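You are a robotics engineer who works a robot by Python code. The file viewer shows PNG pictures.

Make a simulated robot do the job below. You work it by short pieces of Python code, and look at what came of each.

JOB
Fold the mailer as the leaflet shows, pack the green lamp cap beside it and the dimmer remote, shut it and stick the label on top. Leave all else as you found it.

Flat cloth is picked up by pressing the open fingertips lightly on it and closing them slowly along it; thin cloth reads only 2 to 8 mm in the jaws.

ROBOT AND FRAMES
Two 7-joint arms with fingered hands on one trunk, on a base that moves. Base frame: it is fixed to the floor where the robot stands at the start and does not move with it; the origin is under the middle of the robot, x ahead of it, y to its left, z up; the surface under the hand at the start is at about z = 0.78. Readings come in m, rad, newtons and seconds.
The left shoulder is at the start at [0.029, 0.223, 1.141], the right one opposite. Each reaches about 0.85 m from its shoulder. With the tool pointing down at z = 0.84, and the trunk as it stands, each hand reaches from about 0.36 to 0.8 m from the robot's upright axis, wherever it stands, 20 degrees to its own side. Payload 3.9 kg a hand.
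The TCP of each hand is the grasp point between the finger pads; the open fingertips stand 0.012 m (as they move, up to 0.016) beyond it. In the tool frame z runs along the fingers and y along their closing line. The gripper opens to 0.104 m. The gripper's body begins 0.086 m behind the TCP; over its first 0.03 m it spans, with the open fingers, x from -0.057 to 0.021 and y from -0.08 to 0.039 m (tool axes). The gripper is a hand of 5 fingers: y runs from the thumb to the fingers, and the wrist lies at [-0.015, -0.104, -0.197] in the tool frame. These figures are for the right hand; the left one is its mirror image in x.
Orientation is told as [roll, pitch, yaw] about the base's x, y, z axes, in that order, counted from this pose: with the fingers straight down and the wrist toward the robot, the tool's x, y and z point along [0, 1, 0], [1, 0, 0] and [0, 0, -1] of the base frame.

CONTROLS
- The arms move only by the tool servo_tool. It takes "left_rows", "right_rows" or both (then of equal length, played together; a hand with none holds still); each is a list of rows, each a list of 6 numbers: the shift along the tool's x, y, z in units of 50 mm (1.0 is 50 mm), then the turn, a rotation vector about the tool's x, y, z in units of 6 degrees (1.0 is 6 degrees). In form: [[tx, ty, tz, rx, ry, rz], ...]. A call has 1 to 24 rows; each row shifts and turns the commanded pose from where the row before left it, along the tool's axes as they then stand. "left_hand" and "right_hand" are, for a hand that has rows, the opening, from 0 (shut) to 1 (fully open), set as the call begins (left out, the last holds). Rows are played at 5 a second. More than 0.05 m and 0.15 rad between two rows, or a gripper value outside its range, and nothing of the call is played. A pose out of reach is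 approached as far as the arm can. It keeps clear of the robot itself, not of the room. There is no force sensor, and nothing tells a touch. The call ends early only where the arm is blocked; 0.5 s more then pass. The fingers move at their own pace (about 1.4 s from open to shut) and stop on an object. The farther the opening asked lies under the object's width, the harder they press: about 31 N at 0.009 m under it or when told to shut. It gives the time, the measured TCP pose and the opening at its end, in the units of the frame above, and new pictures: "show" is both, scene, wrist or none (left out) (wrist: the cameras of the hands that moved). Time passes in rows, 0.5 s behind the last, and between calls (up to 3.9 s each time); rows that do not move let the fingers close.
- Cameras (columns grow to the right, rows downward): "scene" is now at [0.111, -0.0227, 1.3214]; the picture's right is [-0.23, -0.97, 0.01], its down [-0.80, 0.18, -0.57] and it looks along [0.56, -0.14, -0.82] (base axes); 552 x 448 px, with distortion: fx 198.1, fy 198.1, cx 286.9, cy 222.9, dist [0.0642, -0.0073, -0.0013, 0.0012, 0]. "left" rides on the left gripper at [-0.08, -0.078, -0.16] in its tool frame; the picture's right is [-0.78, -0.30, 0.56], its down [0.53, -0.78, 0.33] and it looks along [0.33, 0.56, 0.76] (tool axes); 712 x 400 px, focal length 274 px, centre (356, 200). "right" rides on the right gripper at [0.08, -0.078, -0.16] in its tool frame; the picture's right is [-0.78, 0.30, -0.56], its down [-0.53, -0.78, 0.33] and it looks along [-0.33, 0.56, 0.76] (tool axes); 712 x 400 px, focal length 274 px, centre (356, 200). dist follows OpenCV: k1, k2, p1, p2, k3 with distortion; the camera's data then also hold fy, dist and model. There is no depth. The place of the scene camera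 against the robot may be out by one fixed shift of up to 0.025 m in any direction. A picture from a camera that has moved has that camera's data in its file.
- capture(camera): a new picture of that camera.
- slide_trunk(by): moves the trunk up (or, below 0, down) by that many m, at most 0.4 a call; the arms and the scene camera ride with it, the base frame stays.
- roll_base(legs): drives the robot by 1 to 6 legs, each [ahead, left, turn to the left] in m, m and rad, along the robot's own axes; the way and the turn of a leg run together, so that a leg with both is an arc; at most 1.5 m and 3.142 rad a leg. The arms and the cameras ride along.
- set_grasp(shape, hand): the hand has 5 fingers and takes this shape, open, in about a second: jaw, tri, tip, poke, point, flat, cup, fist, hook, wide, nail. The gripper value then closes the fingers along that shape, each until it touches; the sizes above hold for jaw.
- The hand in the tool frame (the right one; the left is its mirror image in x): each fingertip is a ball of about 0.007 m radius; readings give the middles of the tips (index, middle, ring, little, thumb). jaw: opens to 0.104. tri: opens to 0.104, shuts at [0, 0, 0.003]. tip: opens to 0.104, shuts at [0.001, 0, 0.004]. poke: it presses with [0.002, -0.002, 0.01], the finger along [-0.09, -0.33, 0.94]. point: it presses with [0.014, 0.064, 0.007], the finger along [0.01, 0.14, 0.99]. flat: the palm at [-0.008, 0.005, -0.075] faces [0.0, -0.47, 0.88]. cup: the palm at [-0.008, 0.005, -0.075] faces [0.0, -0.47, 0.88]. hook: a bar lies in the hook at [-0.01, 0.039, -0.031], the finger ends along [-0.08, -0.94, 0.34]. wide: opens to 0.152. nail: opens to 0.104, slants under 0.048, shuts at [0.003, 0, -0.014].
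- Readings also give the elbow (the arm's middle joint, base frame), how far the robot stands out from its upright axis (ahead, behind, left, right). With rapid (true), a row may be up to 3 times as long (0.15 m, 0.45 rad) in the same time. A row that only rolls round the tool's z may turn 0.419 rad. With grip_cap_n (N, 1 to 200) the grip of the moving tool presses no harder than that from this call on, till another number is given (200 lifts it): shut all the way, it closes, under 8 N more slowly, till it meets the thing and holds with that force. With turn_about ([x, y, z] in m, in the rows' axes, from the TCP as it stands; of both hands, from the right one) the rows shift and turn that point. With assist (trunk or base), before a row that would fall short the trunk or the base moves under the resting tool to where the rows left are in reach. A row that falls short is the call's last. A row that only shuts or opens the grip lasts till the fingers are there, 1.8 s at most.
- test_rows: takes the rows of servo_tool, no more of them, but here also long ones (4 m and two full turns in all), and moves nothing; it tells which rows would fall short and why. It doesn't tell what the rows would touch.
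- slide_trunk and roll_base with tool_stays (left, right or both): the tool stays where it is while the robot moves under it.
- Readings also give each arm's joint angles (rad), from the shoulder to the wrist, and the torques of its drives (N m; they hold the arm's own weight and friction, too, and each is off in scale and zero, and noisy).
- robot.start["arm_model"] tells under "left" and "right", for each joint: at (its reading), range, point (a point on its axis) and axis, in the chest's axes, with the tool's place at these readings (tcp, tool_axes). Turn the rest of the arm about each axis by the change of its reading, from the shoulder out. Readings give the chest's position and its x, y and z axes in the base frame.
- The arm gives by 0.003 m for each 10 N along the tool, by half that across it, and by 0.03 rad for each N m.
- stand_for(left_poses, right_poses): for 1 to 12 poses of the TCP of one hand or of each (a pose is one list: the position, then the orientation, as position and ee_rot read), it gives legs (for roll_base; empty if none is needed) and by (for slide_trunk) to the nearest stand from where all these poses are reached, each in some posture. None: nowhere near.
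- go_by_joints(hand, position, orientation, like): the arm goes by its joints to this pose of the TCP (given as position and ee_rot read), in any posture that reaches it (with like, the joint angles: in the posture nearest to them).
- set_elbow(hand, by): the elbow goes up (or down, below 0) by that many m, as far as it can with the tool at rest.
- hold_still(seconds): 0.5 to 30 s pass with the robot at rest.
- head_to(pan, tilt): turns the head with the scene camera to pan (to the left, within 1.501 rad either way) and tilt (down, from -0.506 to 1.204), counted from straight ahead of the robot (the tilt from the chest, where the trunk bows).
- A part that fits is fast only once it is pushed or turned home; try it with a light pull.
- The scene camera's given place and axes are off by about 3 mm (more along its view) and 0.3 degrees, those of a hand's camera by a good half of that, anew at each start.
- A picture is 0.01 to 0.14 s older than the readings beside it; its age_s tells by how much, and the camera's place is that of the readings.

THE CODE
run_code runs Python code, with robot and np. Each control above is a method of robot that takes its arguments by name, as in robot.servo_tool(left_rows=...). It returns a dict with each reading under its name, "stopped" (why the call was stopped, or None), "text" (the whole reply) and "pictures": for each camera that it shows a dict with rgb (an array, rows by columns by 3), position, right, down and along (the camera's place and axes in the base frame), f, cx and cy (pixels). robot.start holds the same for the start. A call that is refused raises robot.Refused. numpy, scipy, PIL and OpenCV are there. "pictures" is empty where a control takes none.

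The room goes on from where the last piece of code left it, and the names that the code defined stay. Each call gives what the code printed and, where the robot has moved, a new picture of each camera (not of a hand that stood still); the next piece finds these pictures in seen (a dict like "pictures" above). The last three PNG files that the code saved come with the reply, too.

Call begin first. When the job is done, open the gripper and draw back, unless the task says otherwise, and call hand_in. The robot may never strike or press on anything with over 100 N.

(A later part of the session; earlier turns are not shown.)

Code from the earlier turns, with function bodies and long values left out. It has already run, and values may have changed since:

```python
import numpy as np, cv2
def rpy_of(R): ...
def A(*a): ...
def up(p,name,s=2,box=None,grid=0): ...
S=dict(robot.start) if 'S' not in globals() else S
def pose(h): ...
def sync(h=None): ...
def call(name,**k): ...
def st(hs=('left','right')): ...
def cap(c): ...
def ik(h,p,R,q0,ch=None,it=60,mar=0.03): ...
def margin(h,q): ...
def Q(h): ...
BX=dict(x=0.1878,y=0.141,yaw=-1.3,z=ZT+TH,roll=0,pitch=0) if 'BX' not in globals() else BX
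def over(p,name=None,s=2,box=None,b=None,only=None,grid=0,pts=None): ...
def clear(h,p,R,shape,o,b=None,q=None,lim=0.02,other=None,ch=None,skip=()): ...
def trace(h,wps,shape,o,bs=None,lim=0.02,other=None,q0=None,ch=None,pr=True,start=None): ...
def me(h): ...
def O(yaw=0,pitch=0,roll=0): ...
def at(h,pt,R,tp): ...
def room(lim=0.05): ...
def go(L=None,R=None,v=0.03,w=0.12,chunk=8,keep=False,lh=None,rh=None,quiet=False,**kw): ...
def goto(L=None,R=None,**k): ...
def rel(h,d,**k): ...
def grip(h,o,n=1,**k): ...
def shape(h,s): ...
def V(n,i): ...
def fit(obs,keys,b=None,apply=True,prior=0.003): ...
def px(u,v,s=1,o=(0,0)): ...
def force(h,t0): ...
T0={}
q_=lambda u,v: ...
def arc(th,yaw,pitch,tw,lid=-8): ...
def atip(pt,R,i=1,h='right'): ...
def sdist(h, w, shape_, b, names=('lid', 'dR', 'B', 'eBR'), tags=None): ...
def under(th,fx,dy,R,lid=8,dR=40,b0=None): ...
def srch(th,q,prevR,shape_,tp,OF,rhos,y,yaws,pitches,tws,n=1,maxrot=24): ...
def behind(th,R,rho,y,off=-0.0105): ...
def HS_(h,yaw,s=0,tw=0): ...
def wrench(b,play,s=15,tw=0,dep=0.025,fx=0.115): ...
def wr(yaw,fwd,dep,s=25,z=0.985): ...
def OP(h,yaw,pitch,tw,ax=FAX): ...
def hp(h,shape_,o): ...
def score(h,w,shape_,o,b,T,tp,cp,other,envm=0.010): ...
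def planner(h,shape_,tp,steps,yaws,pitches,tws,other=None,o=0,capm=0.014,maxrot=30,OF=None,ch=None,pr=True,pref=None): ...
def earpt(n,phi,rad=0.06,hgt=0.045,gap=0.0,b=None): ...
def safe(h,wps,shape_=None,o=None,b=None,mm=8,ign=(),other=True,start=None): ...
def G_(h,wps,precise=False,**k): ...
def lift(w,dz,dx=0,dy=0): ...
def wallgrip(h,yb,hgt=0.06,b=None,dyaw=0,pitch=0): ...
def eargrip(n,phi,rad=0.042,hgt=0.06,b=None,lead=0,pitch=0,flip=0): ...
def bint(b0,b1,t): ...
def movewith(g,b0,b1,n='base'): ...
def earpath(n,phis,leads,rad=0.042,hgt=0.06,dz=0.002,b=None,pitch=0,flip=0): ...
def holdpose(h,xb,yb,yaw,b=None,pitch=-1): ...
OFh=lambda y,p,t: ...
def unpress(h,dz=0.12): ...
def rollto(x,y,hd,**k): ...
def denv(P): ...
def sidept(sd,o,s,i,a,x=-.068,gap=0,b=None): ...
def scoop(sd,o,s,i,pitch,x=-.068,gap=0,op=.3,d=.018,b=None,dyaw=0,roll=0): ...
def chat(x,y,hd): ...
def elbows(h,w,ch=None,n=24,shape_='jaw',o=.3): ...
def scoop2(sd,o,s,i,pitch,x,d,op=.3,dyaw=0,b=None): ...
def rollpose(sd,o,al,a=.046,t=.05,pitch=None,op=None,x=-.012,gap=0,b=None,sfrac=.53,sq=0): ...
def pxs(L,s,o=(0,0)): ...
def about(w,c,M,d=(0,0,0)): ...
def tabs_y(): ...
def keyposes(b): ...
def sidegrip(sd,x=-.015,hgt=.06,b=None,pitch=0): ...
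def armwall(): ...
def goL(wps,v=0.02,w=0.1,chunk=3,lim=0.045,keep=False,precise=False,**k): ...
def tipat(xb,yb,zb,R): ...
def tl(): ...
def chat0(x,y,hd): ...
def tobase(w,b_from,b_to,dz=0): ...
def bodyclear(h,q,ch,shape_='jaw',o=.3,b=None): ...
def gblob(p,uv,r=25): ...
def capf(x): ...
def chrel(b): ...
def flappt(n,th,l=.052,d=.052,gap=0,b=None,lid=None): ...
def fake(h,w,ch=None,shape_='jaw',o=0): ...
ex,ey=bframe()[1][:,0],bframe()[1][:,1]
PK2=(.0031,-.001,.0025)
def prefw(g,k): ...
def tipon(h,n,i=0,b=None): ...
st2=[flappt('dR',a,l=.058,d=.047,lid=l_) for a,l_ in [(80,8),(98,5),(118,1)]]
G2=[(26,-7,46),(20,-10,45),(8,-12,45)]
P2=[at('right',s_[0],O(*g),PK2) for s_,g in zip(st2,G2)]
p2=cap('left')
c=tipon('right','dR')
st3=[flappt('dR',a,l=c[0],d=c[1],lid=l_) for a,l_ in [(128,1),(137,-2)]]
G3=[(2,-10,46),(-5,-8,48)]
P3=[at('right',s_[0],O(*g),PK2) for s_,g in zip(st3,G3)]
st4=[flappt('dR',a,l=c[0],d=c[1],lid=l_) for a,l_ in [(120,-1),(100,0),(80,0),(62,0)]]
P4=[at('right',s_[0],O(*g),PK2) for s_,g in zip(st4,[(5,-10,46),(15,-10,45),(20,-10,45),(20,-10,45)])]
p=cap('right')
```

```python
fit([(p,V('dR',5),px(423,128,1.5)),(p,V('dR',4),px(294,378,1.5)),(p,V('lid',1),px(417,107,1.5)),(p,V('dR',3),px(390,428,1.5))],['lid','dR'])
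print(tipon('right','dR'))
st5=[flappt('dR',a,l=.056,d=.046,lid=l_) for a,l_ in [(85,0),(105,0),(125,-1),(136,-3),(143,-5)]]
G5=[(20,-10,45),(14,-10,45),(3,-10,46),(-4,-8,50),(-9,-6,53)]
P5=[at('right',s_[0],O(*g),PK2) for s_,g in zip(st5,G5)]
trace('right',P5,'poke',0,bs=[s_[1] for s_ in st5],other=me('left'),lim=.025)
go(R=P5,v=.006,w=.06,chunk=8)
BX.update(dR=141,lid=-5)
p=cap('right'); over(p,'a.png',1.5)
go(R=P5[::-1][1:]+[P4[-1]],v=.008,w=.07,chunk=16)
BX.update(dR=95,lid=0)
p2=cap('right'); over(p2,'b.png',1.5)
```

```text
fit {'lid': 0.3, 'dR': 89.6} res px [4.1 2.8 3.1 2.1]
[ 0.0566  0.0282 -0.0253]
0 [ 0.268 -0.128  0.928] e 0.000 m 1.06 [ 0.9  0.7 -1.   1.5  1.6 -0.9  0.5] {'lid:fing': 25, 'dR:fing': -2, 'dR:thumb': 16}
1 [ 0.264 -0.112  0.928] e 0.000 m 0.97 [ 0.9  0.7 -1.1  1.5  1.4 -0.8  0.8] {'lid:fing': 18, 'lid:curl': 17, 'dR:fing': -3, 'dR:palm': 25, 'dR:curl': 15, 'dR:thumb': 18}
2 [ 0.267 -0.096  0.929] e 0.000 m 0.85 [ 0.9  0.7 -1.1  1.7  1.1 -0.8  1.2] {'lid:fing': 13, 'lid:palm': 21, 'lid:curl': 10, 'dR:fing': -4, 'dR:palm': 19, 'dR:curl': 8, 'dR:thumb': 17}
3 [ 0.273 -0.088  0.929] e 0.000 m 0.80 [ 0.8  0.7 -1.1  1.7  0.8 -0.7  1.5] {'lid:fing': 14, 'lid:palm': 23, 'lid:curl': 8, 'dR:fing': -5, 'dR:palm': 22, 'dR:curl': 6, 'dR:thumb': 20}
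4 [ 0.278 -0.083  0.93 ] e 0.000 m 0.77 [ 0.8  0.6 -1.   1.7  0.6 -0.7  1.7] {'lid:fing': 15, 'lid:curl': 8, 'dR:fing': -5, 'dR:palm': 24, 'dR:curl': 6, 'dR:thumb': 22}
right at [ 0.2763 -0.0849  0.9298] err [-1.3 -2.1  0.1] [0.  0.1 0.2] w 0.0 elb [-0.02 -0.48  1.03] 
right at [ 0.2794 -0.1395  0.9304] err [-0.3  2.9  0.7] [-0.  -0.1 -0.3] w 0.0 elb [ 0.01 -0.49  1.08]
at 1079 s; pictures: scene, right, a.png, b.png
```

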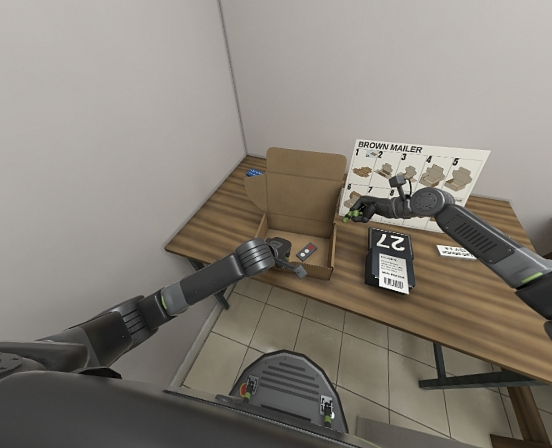

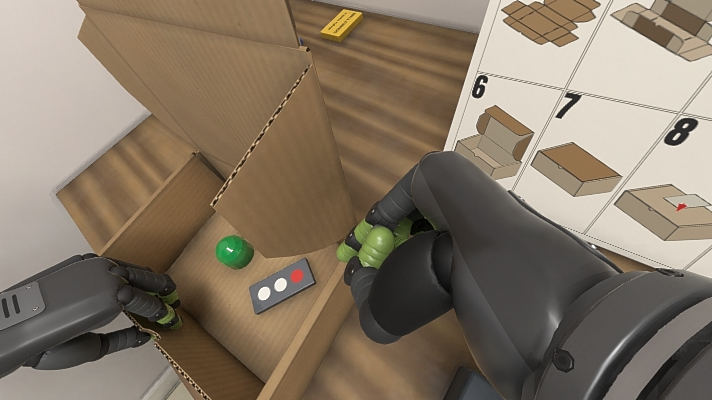

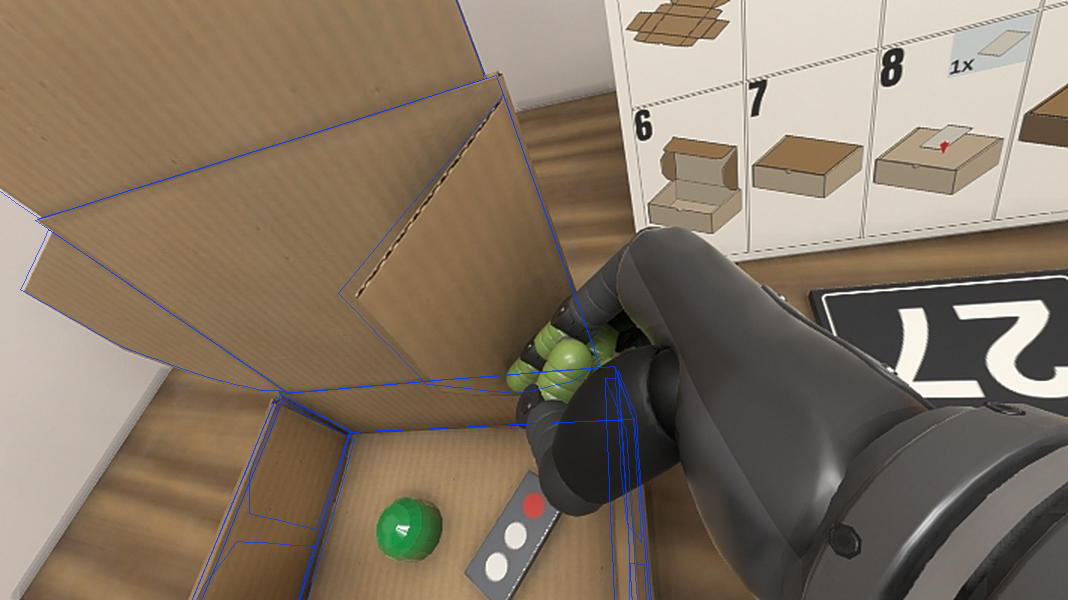

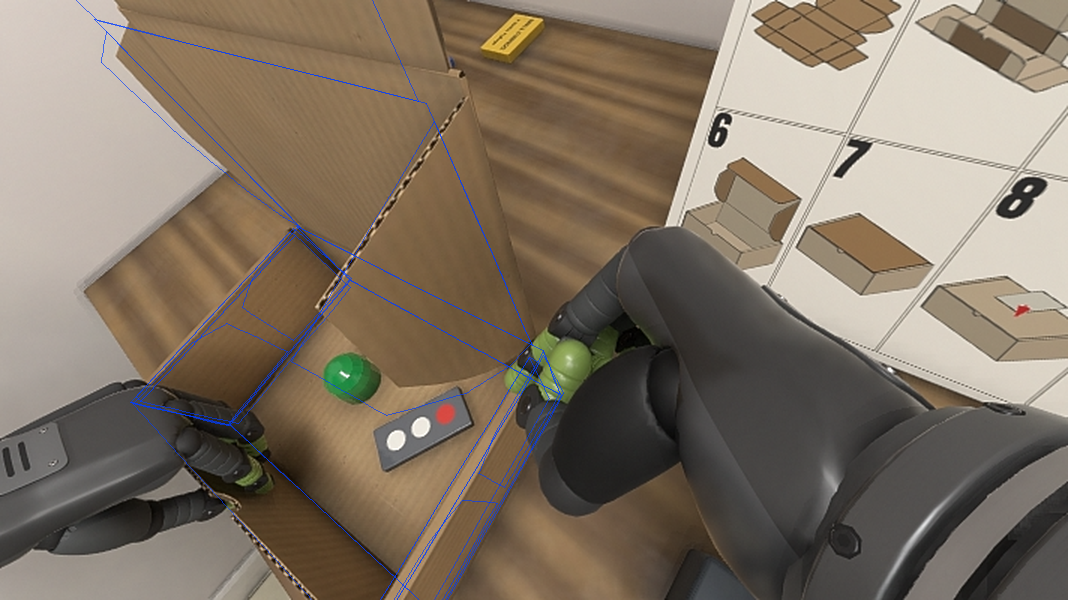

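```python
p=p2
fit([(p,V('dR',5),px(465,98,1.5)),(p,V('dR',4),px(316,308,1.5)),(p,V('lid',1),px(460,72,1.5)),(p,V('dR',3),px(400,386,1.5))],['lid','dR'])
over(p,'a.png',1.5)
gR=wallgrip('right',-.025,hgt=.052,dyaw=10)
# left leaves
W=[(pose('right')[0]+A(-.01,-.05,.03),pose('right')[1]),(A(.16,-.26,1.02),O(15,0,15))]
trace('right',W,'poke',0,other=me('left'),lim=.03)
print(np.degrees(rpy_of(gR[1])),gR[0])
```

```text
fit {'lid': -6.1, 'dR': 94.0} res px [4.5 2.9 1.7 6.3]
0 [ 0.269 -0.19   0.96 ] e 0.000 m 1.03 [ 1.   0.8 -1.   1.5  1.7 -0.9  0.4] {}
1 [ 0.16 -0.26  1.02] e 0.000 m 0.27 [ 1.1  1.2 -1.1  2.2  1.1 -1.1  0.9] {}
[ 0.  0. 14.] [ 0.1211 -0.0241  0.835 ]
at 1079 s; pictures: a.png
```

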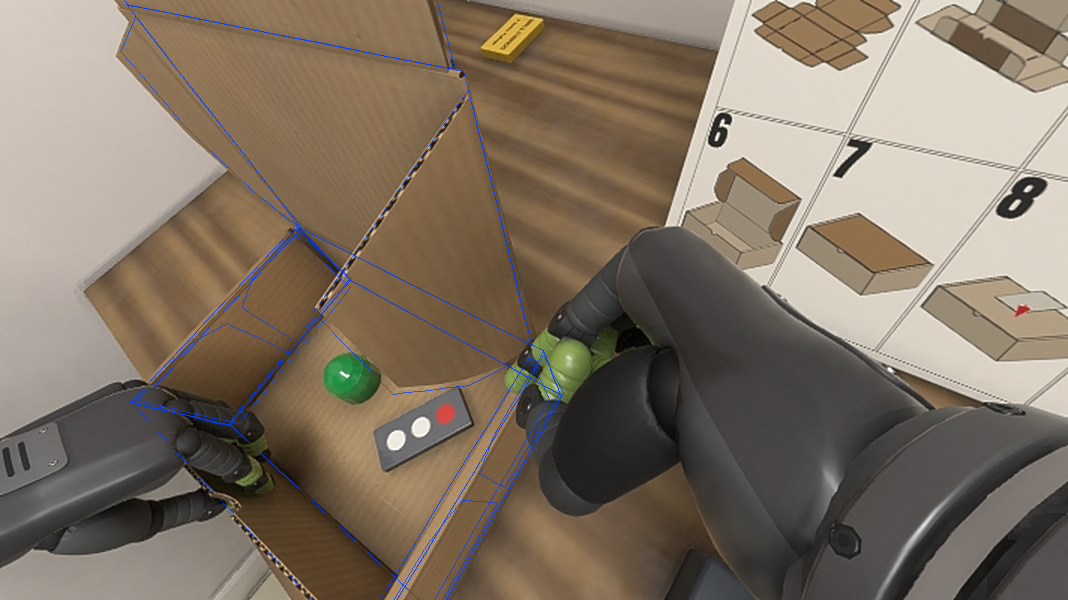

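```python
go(R=W[:1],v=.02); go(R=W[1:],v=.03); shape('right','jaw'); grip('right',.35,1)
rel('left',(0,0,.001),v=.003); grip('left',.35,2)
p0,R_=pose('left'); goL([(p0+A(0,0,.1),R_)],v=.02)
Wl=[(A(.16,.2,1.0),O(-5,10,-30))]
safe('left',Wl); goL(Wl,v=.025); st()
shape('left','poke'); print(S['left_fingertips'])
pl=cap('left'); over(pl,'a.png',1.5)
```

```text
right at [ 0.2718 -0.1898  0.961 ] err [ 2.4 -0.3  0.6] [ 0.1 -0.1  0.3] w 0.0 elb [-0.01 -0.52  1.1 ] 
right at [ 0.1593 -0.2611  1.0209] err [-0.7 -1.1  0.9] [-0.3  0.2  0.1] w 0.0 elb [-0.09 -0.6   1.17] 
left at [0.1194 0.0269 0.8349] err [-0.6  0.5  0.1] [0. 0. 0.] w 0.0001 elb [-0.17  0.28  0.95] 
left at [0.1182 0.0261 0.9275] err [ 0.9  0.9 -3.7] elb [-0.12  0.27  0.96] wall 151 {}
left at [0.1486 0.1546 0.9861] err [-1.  -1.9  4.2] [-0.   0.  -0.1] w 0.0367 elb [-0.21  0.37  1.  ] {'left:wallL': 50}
left at [0.1593 0.1998 1.0033] err [-0.7 -0.2  3.3] elb [-0.23  0.38  1.01] wall 38 {'left:wallL': 38}
left p [0.1593 0.1998 1.0033] rpy [-29.9 -10.   -4.8] w 0.0367 jaw q [ 0.25  0.83 -0.01  2.01  1.25 -1.16  0.35] elb [-0.227  0.378  1.01 ]
right p [ 0.1613 -0.2608  1.021 ] rpy [14.8  0.3 15.1] w 0.0361 jaw q [ 1.12  1.24 -1.09  2.24  1.15 -1.09  0.95] elb [-0.085 -0.604  1.173]
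t 1092.7 base [-0.2679, -0.092, 0.1] chest [-0.2929, -0.0937, 1.2203]
[[-0.001, 0.0066, 0.0048], [0.0084, -0.0032, -0.0422], [0.0244, -0.0069, -0.0518], [0.0383, -0.0081, -0.0572], [-0.0109, 0.0013, -0.0381]]
at 1094 s; pictures: scene, right, left, a.png
```

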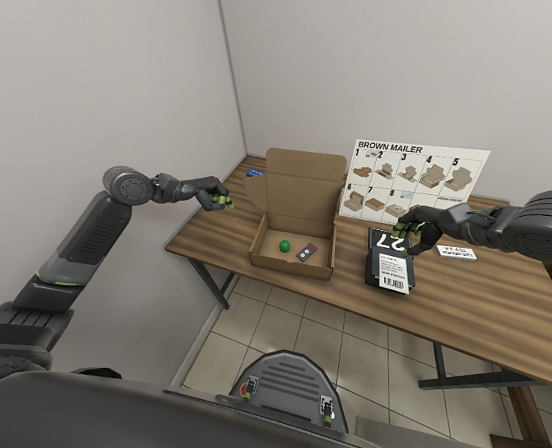

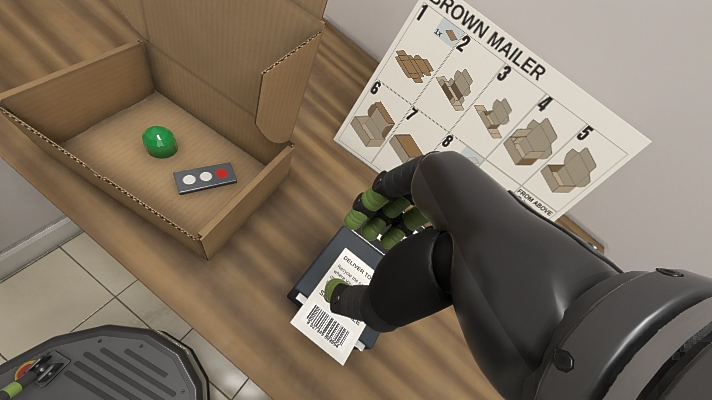

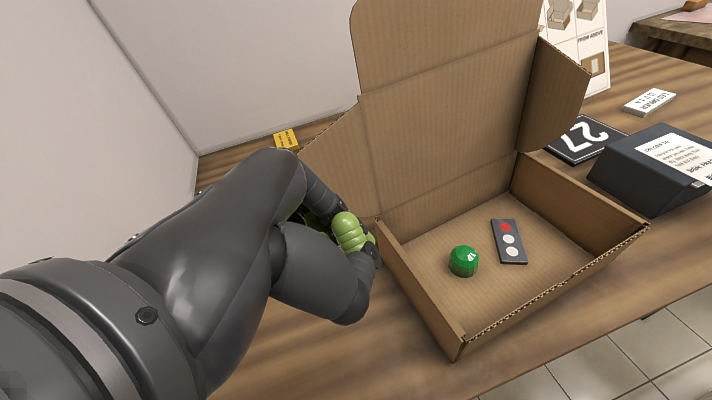

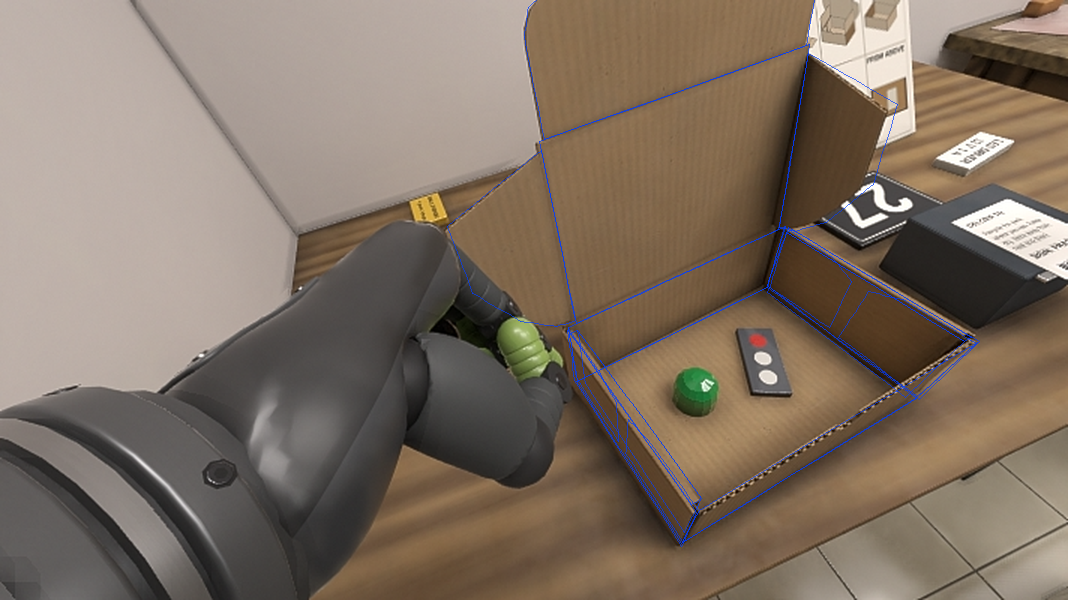

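```python
pr_=seen['right']
fit([(pl,V('dR',4),px(886,112,1.5)),(pl,V('lid',1),px(808,48,1.5)),(pl,V('lid',2),px(538,143,1.5)),(pl,V('dL',4),px(446,232,1.5)),(pr_,V('dR',4),(262,72))],['lid','dR','dL'])
call('set_elbow',hand='left',by=-.04); sync('left'); print(S['left_elbow'])
gR=wallgrip('right',-.025,hgt=.052,dyaw=10)
W=[lift(gR,.1)]
trace('right',W+[gR],'jaw',.35,other=me('left'),lim=.03)
safe('right',W+[gR]); goto(R=W,chunk=5); goto(R=[gR],v=.02)
grip('right',0,3,grip_cap_n=28); T0['right']=np.array(S['right_joint torques'])
rel('right',(0,0,-.007),v=.003); print(force('right',T0['right']))
PKL=tuple(np.array(S['left_fingertips'][0])*[-1,1,1])
lids=[BX['lid'],2,7,7,3,1,-3]; ths=[0,20,45,70,95,115,135]
LDs=[(.062,.06),(.06,.058),(.058,.053),(.058,.049),(.058,.047),(.058,.045),(.058,.045)]
stepsL=[flappt('dL',a,l=ld[0],d=ld[1],lid=l_) for a,l_,ld in zip(ths,lids,LDs)]
for GL in ([(-10,16,-70),(-10,14,-62),(-8,10,-58),(-5,5,-54),(0,0,-52),(8,-5,-52),(15,-5,-54)],):
    PL=[at('left',s_[0],O(*g),PKL) for s_,g in zip(stepsL,GL)]
    pre=(PL[0][0]+ex*.010,PL[0][1])
    Wa=[(A(.24,.255,.99),PL[0][1]),(pre[0]+ey*.045+A(0,0,.02),pre[1]),pre]
    q=trace('left',Wa,'poke',0,other=me('right'),lim=.05)
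    trace('left',PL,'poke',0,bs=[s_[1] for s_ in stepsL],other=me('right'),q0=q,start=pre,lim=.03)
```

```text
fit {'lid': -5.4, 'dR': 97.9, 'dL': 4.0} res px [2.7 1.9 1.7 2.6 1.5]
[-0.2021, 0.3295, 0.9705]
0 [ 0.121 -0.024  0.935] e 0.000 m 0.23 [ 1.1  0.3 -1.4  2.   0.5 -1.7  1.4] {}
1 [ 0.121 -0.024  0.835] e 0.000 m 0.36 [ 1.   0.3 -1.6  1.9  0.3 -1.5  1.5] {'F:fing': 16, 'F:thumb': 17, 'F:palm': 29}
right at [ 0.1181 -0.0247  0.9337] err [-3.  -0.6 -1.3] [ 0.  -0.2  0.2] w 0.0361 elb [ 0.06 -0.36  1.09] 
right at [ 0.1224 -0.0245  0.8346] err [ 1.3 -0.4 -0.4] [0.3 0.2 0.1] w 0.0361 elb [ 0.04 -0.37  1.04] 
right at [ 0.1201 -0.0238  0.8362] err [-0.2 -0.6  7.9] [ 0.2 -0.4  0.1] w 0.0 elb [ 0.04 -0.37  1.04] 
[-1.9712 -3.2733 15.3671]
0 [0.24  0.255 0.99 ] e 0.000 m 0.45 [ 0.7  0.5  0.2  0.9  1.7 -1.6 -0.3] {'wallL:wrist': -40, 'wallL:fore': -26, 'wallL:cam': 44}
1 [0.312 0.244 0.949] e 0.019 m 0.03 [ 1.1  0.4  0.   0.1  1.7 -1.5 -0.8] {'dL:fing': 18, 'wallL:wrist': -39, 'wallL:cam': 46, 'wallL:fore': -24, 'dL:thumb': 41}
2 [0.315 0.199 0.929] e 0.015 m 0.03 [ 1.1  0.4 -0.   0.1  1.7 -1.5 -0.9] {'dL:fing': 18, 'dL:curl': 27, 'dL:thumb': 3, 'wallL:wrist': -17, 'wallL:fore': 4}
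0 [0.305 0.198 0.929] e 0.002 m 0.03 [ 1.1  0.4 -0.   0.1  1.7 -1.5 -0.8] {'dL:fing': 4, 'dL:curl': 16, 'dL:thumb': 1, 'wallL:wrist': 14, 'wallL:fore': 27}
1 [0.277 0.194 0.929] e 0.039 m 0.03 [ 1.1  0.4 -0.1  0.1  1.7 -1.5 -0.9] {'dL:fing': 3, 'dL:curl': 20, 'dL:thumb': 0, 'wallL:wrist': 27, 'wallL:fore': 19}
2 [0.252 0.179 0.925] e 0.072 m 0.03 [ 1.1  0.4 -0.3  0.1  1.8 -1.5 -0.8] {'dL:fing': 1, 'dL:curl': 27, 'dL:thumb': 4, 'wallL:fore': 25}
3 [0.241 0.16  0.924] e 0.100 m 0.03 [ 1.1  0.4 -0.5  0.1  1.9 -1.4 -0.7] {'dL:fing': -1, 'dL:thumb': 12}
4 [0.242 0.14  0.928] e 0.121 m 0.03 [ 1.2  0.3 -0.8  0.1  2.1 -1.3 -0.6] {'dL:fing': -3, 'dL:curl': 29, 'dL:thumb': 18}
5 [0.247 0.124 0.929] e 0.138 m 0.03 [ 1.2  0.3 -1.1  0.1  2.3 -1.2 -0.4] {'lid:fing': 23, 'lid:curl': 22, 'dL:fing': -3, 'dL:curl': 20, 'dL:thumb': 21}
6 [0.258 0.11  0.931] e 0.151 m 0.03 [ 1.2  0.3 -1.2  0.1  2.4 -1.1 -0.4] {'lid:fing': 18, 'lid:curl': 13, 'dL:fing': -4, 'dL:palm': 29, 'dL:curl': 11, 'dL:thumb': 24}
at 1105 s; pictures: scene, right
```

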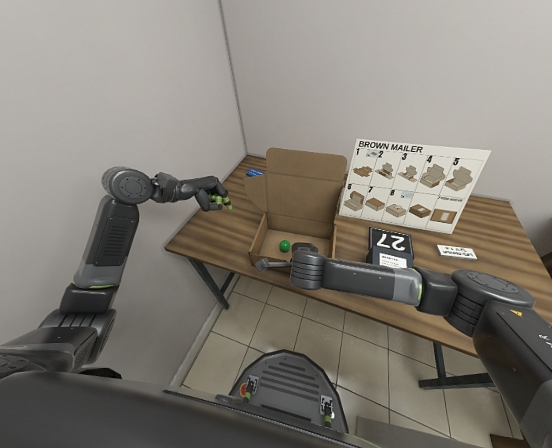

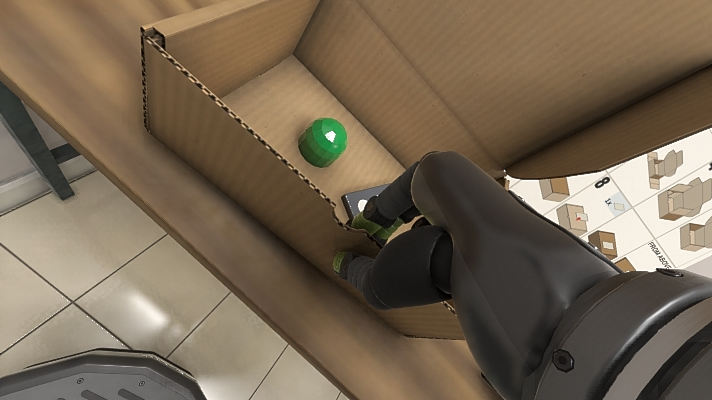

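```python
def okpose(h,w,b,shape_='poke'):
    q,e=ik(h,*w,Q(h)); return round(e,3),round(margin(h,q),2),round(q[3],2),clear(h,*w,shape_,0,b,q,.04,me('right' if h=='left' else 'left'))
for g in [(10,10,-75),(15,20,-75),(20,15,-80),(15,30,-80),(20,20,-65),(5,25,-70),(0,30,-60),(25,10,-70),(30,0,-75)]:
    w=at('left',stepsL[0][0]+ex*.008,O(*g),PKL); print(g,okpose('left',w,stepsL[0][1]))
```

```text
(10, 10, -75) (np.float64(0.0), 0.68, np.float64(0.99), {'dL:fing': 13, 'dL:curl': 16, 'dL:thumb': -2})
(15, 20, -75) (np.float64(0.0), 0.64, np.float64(1.05), {'dL:fing': 11, 'dL:palm': 39, 'dL:curl': 15, 'dL:thumb': 0})
(20, 15, -80) (np.float64(0.0), 0.6, np.float64(1.1), {'dL:fing': 11, 'dL:curl': 15, 'dL:thumb': 0})
(15, 30, -80) (np.float64(0.0), 0.62, np.float64(0.83), {'dL:fing': 10, 'dL:palm': 40, 'dL:curl': 17, 'dL:thumb': 2})
(20, 20, -65) (np.float64(0.0), 0.63, np.float64(1.32), {'dL:fing': 8, 'dL:palm': 31, 'dL:curl': 9, 'dL:thumb': -1})
(5, 25, -70) (np.float64(0.0), 0.69, np.float64(0.86), {'dL:fing': 13, 'dL:palm': 37, 'dL:curl': 16, 'dL:thumb': 0})
(0, 30, -60) (np.float64(0.0), 0.71, np.float64(0.94), {'dL:fing': 11, 'dL:palm': 29, 'dL:curl': 13, 'dL:thumb': -2})
(25, 10, -70) (np.float64(0.0), 0.61, np.float64(1.37), {'dL:fing': 9, 'dL:palm': 36, 'dL:curl': 10, 'dL:thumb': -1})
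(30, 0, -75) (np.float64(0.0), 0.57, np.float64(1.41), {'dL:fing': 10, 'dL:palm': 39, 'dL:curl': 10, 'dL:thumb': -1})
at 1105 s; pictures: none, as the robot has not moved
```

```python
GL=[(8,22,-73),(5,20,-68),(2,18,-62),(2,15,-58),(4,12,-56),(10,8,-56),(17,3,-58)]
PL=[at('left',s_[0],O(*g),PKL) for s_,g in zip(stepsL,GL)]
pre=(PL[0][0]+ex*.008,PL[0][1])
Wa=[(A(.2,.215,1.0),O(15,20,-55)),(A(.25,.238,.975),O(15,22,-68)),(pre[0]+ey*.04+A(0,0,.02),O(15,22,-70)),pre]
q=trace('left',Wa,'poke',0,other=me('right'),lim=.06)
trace('left',PL,'poke',0,bs=[s_[1] for s_ in stepsL],other=me('right'),q0=q,start=pre,lim=.04)
```

```text
0 [0.2   0.215 1.   ] e 0.000 m 0.53 [ 0.1  0.4  0.3  1.9  1.2 -1.1  0.2] {}
1 [0.25  0.238 0.975] e 0.000 m 0.72 [ 0.3  0.3  0.3  1.5  1.6 -1.1 -0.2] {'dL:fing': 35, 'wallL:wrist': 36, 'dL:curl': 59, 'wallL:fore': 51}
2 [0.309 0.239 0.948] e 0.000 m 0.69 [ 0.5  0.3  0.3  1.1  1.6 -1.1 -0.4] {'dL:fing': 13, 'dL:curl': 45, 'dL:thumb': 28, 'wallL:wrist': 30, 'wallL:fore': 45}
3 [0.312 0.199 0.928] e 0.000 m 0.66 [ 0.6  0.3  0.3  0.9  1.7 -1.2 -0.5] {'dL:fing': 17, 'dL:curl': 20, 'dL:thumb': -2, 'wallL:wrist': 35, 'wallL:fore': 50, 'dL:palm': 41, 'lid:fing': 53}
0 [0.304 0.199 0.928] e 0.000 m 0.66 [ 0.6  0.3  0.3  0.9  1.7 -1.2 -0.5] {'dL:fing': 5, 'dL:palm': 37, 'dL:curl': 13, 'dL:thumb': 4}
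1 [0.276 0.194 0.929] e 0.000 m 0.67 [ 0.5  0.3  0.2  1.2  1.6 -1.2 -0.4] {'dL:fing': 4, 'dL:curl': 17, 'dL:thumb': 0}
2 [0.252 0.179 0.925] e 0.000 m 0.70 [ 0.4  0.3  0.2  1.3  1.5 -1.2 -0.3] {'dL:fing': 2, 'dL:curl': 23, 'dL:thumb': 1}
3 [0.241 0.16  0.924] e 0.000 m 0.71 [ 0.3  0.3  0.1  1.5  1.4 -1.1 -0.1] {'lid:fing': 37, 'dL:fing': 0, 'dL:curl': 30, 'dL:thumb': 10}
4 [0.242 0.14  0.927] e 0.000 m 0.71 [ 0.3  0.3  0.1  1.6  1.3 -1.1  0. ] {'lid:fing': 34, 'lid:curl': 36, 'dL:fing': -2, 'dL:curl': 32, 'dL:thumb': 18}
5 [0.247 0.124 0.929] e 0.000 m 0.68 [ 0.3  0.3  0.1  1.7  1.1 -1.   0.3] {'lid:fing': 28, 'lid:curl': 25, 'oL:curl': 39, 'sL:curl': 39, 'dL:fing': -4, 'dL:curl': 23, 'dL:thumb': 22}
6 [0.258 0.11  0.931] e 0.000 m 0.61 [ 0.3  0.2  0.   1.7  0.9 -1.   0.5] {'lid:fing': 22, 'lid:palm': 39, 'lid:curl': 16, 'eBL:curl': 34, 'oL:curl': 31, 'sL:curl': 30, 'iL:curl': 36, 'dL:fing': -5, 'dL:palm': 37, 'dL:curl': 13, 'dL:thumb': 25}
at 1105 s; pictures: none, as the robot has not moved
```

```python
goL(Wa[:2],v=.02,w=.1,lim=.025); print(armwall(),room())
Wa2=[(pre[0]+ey*.03+A(0,0,.02),O(15,22,-70)),(PL[0][0]+ex*.005,PL[0][1])]
goL(Wa2,v=.012,lim=.025,precise=True); print(armwall(),room()); st('left')
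p=cap('left'); over(p,'a.png',1.5)
```

```text
left at [0.2517 0.2353 0.9752] err [ 1.7 -2.7  0.2] elb [-0.18  0.25  0.93] wall 51 {'left:wallL': 38}
0.051137823237353254 {'left:wallL': 38}
left at [0.3101 0.1982 0.9273] err [ 1.  -0.7 -1.2] elb [-0.1   0.24  0.96] wall 63 {'left:wallL': 48}
0.06320549945465245 {'left:wallL': 48}
left p [0.3101 0.1982 0.9273] rpy [-73.1 -21.5   8.1] w 0.0 poke q [ 0.57  0.26  0.26  0.93  1.66 -1.19 -0.52] elb [-0.097  0.238  0.961]
t 1114.6 base [-0.2679, -0.092, 0.1] chest [-0.292, -0.093, 1.218]
at 1115 s; pictures: scene, left, a.png
```

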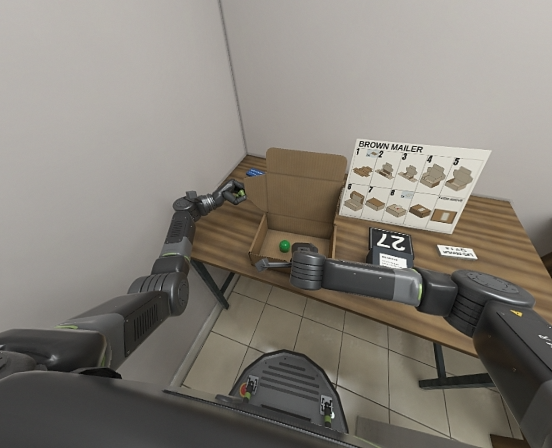

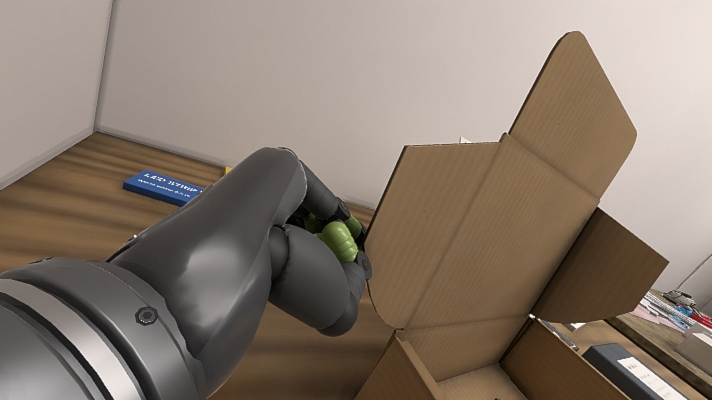

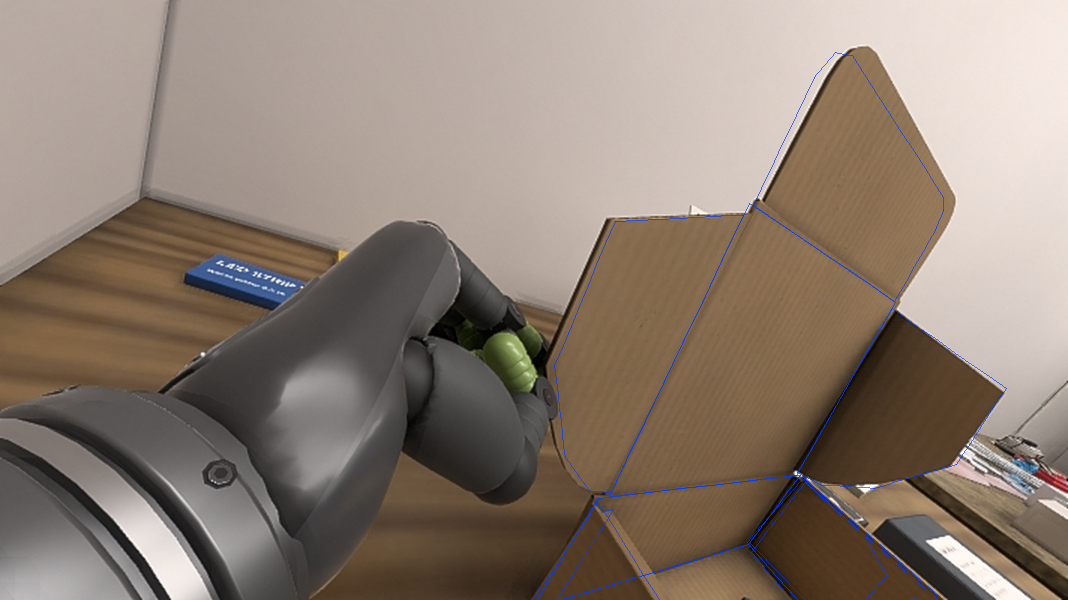

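```python
goL(PL[:5],v=.007,w=.06,chunk=6,lim=.025)
BX.update(dL=95,lid=3)
p=cap('left'); over(p,'a.png',1.5)
```

```text
left at [0.2419 0.1418 0.9267] err [ 0.3  2.  -0.6] elb [-0.18  0.24  0.92] wall 135 {}
at 1120 s; pictures: scene, left, a.png
```

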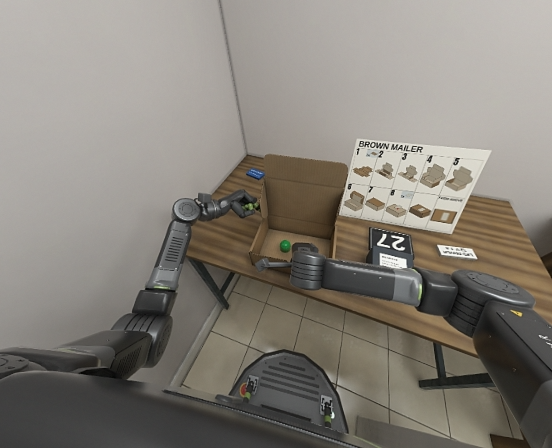

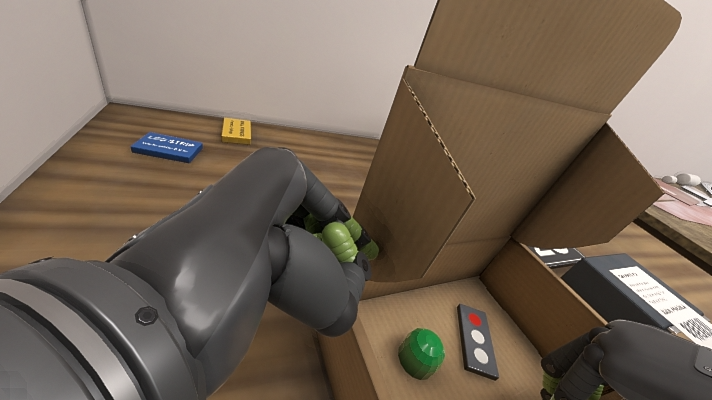

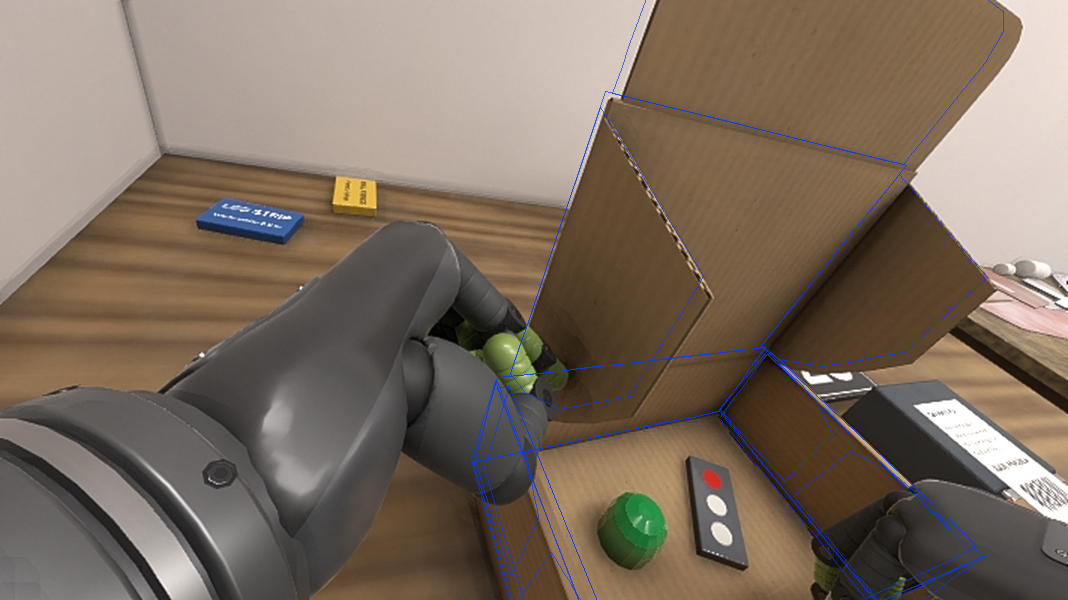

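```python
fit([(p,V('dL',4),px(712,297,1.5)),(p,V('lid',2),px(612,101,1.5)),(p,V('lid',1),px(914,175,1.5)),(p,V('dL',3),px(634,417,1.5)),(p,V('dR',4),px(993,289,1.5))],['lid','dL','dR'])
c=tipon('left','dL'); print(c,S['left_fingertips'][0])
PKL=tuple(np.array(S['left_fingertips'][0])*[-1,1,1])
st6=[flappt('dL',a,l=c[0],d=c[1]-dd,lid=l_) for a,l_,dd in [(108,4,.001),(122,2,.002),(132,0,.003),(139,-2,.003)]]
G6=[(7,10,-56),(12,7,-56),(16,4,-58),(19,3,-59)]
P6=[at('left',s_[0],O(*g),PKL) for s_,g in zip(st6,G6)]
trace('left',P6,'poke',0,bs=[s_[1] for s_ in st6],other=me('right'),lim=.025)
goL(P6,v=.005,w=.05,chunk=6,lim=.025)
BX.update(dL=137,lid=-2)
p=cap('left'); over(p,'a.png',1.5)
```

```text
fit {'lid': 5.8, 'dL': 95.4, 'dR': 98.4} res px [0.8 2.6 2.3 4.8 0.1]
[ 0.0589  0.0452 -0.0108] [-0.0028, -0.0016, 0.003]
0 [0.245 0.131 0.928] e 0.000 m 0.68 [ 0.3  0.3  0.1  1.6  1.2 -1.1  0.1] {'dL:fing': -3, 'dL:thumb': 22}
1 [0.251 0.121 0.93 ] e 0.000 m 0.65 [ 0.3  0.3  0.1  1.7  1.  -1.   0.3] {'lid:fing': 23, 'lid:curl': 21, 'dL:fing': -4, 'dL:curl': 19, 'dL:thumb': 23}
2 [0.257 0.115 0.931] e 0.000 m 0.62 [ 0.3  0.2  0.1  1.7  0.9 -1.   0.4] {'lid:fing': 20, 'lid:curl': 17, 'dL:fing': -4, 'dL:curl': 15, 'dL:thumb': 25}
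3 [0.262 0.111 0.931] e 0.000 m 0.58 [ 0.3  0.2  0.1  1.7  0.9 -1.   0.5] {'lid:fing': 18, 'lid:curl': 14, 'dL:fing': -5, 'dL:curl': 12}
left at [0.261  0.1104 0.9329] err [-1.1 -0.9  1.6] elb [-0.18  0.21  0.91] wall 195 {}
at 1123 s; pictures: scene, left, a.png
```

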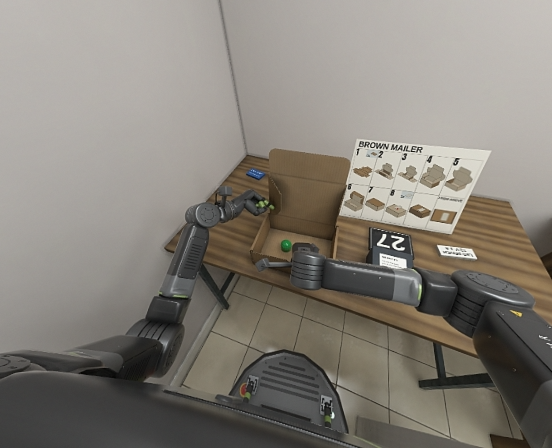

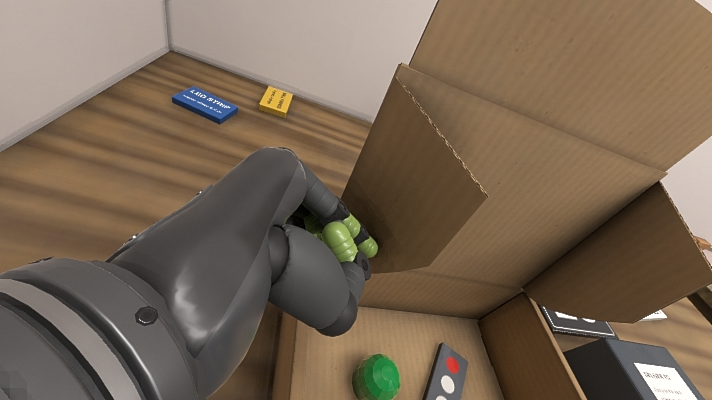

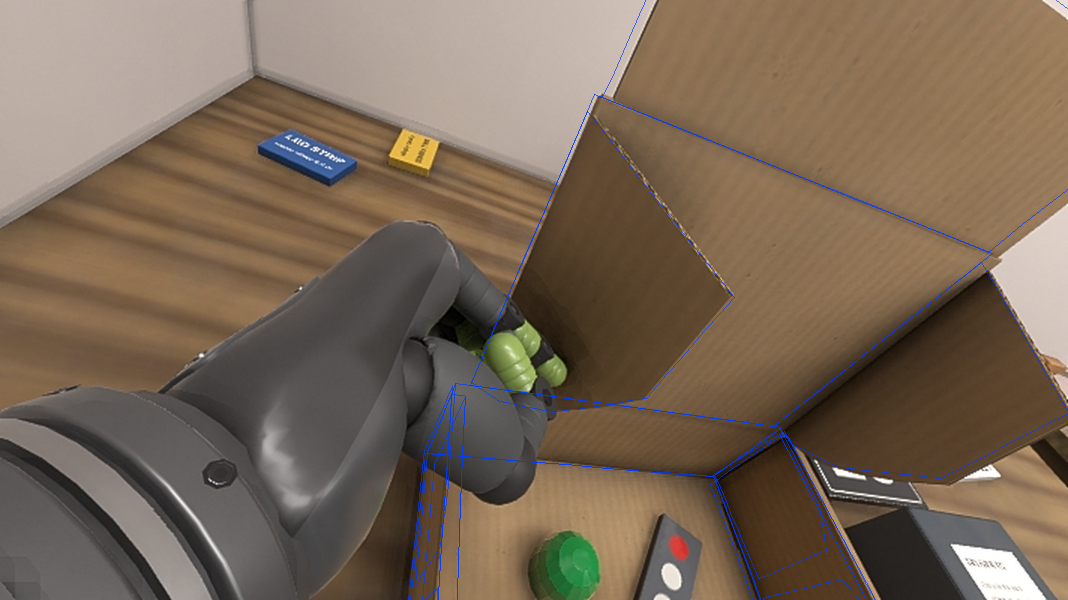

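```python
st7=[flappt('dL',a,l=.058,d=.044,lid=l_) for a,l_ in [(122,-1),(102,0),(82,0),(62,0)]]
P7=[at('left',s_[0],O(*g),PKL) for s_,g in zip(st7,[(14,6,-57),(10,9,-56),(8,12,-56),(8,12,-56)])]
goL(P7,v=.008,w=.07,chunk=6,lim=.025)
BX.update(dL=95,lid=0)
p=cap('left'); over(p,'a.png',1.5)
```

```text
left at [0.2569 0.1636 0.9273] err [-0.6 -2.  -2.5] elb [-0.18  0.26  0.93] wall 121 {}
at 1126 s; pictures: scene, left, a.png
```

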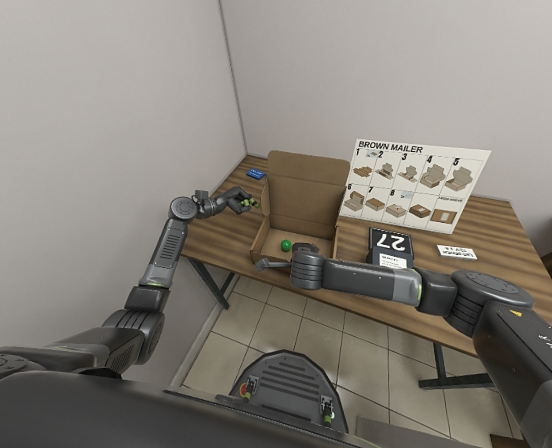

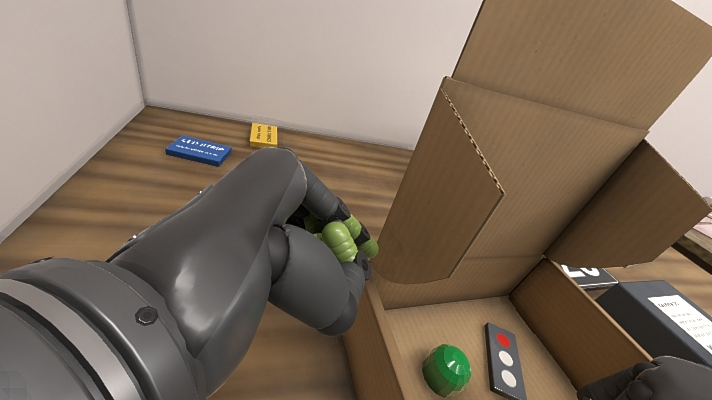

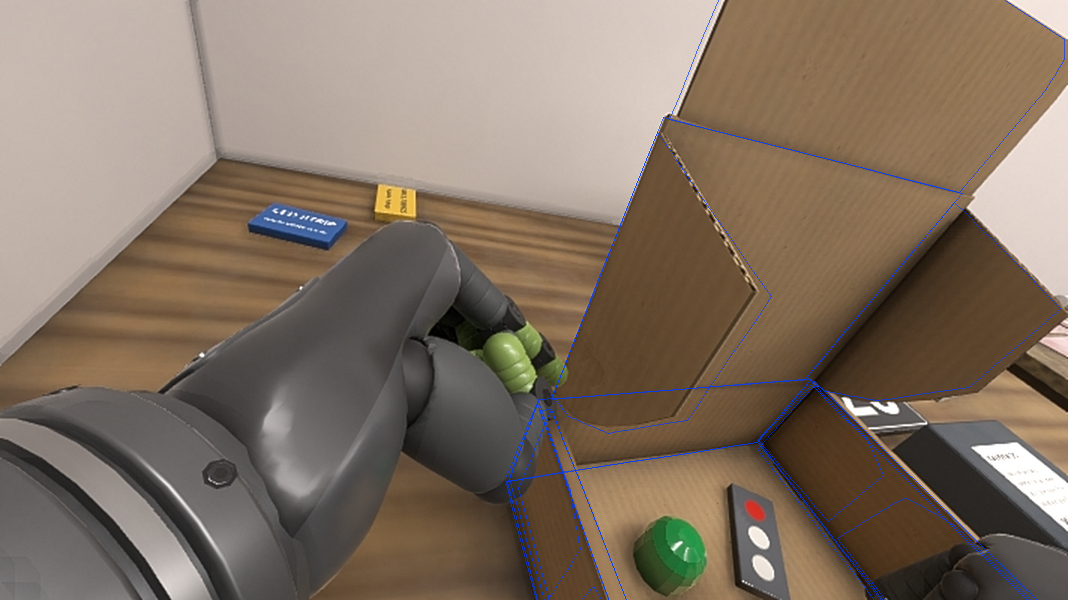

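```python
fit([(p,V('dL',4),px(756,291,1.5)),(p,V('lid',2),px(668,116,1.5)),(p,V('lid',1),px(971,196,1.5)),(p,V('dL',3),px(675,415,1.5))],['lid','dL'])
ps=cap('scene'); over(ps,'b.png',8,(235,135,365,275)); up(ps,'c.png',8,(235,135,365,275))
p2=cap('right'); over(p2,'a.png',1.5)
```

```text
fit {'lid': -0.7, 'dL': 90.7} res px [0.3 4.5 4.8 2.2]
at 1126 s; pictures: b.png, c.png, a.png
```

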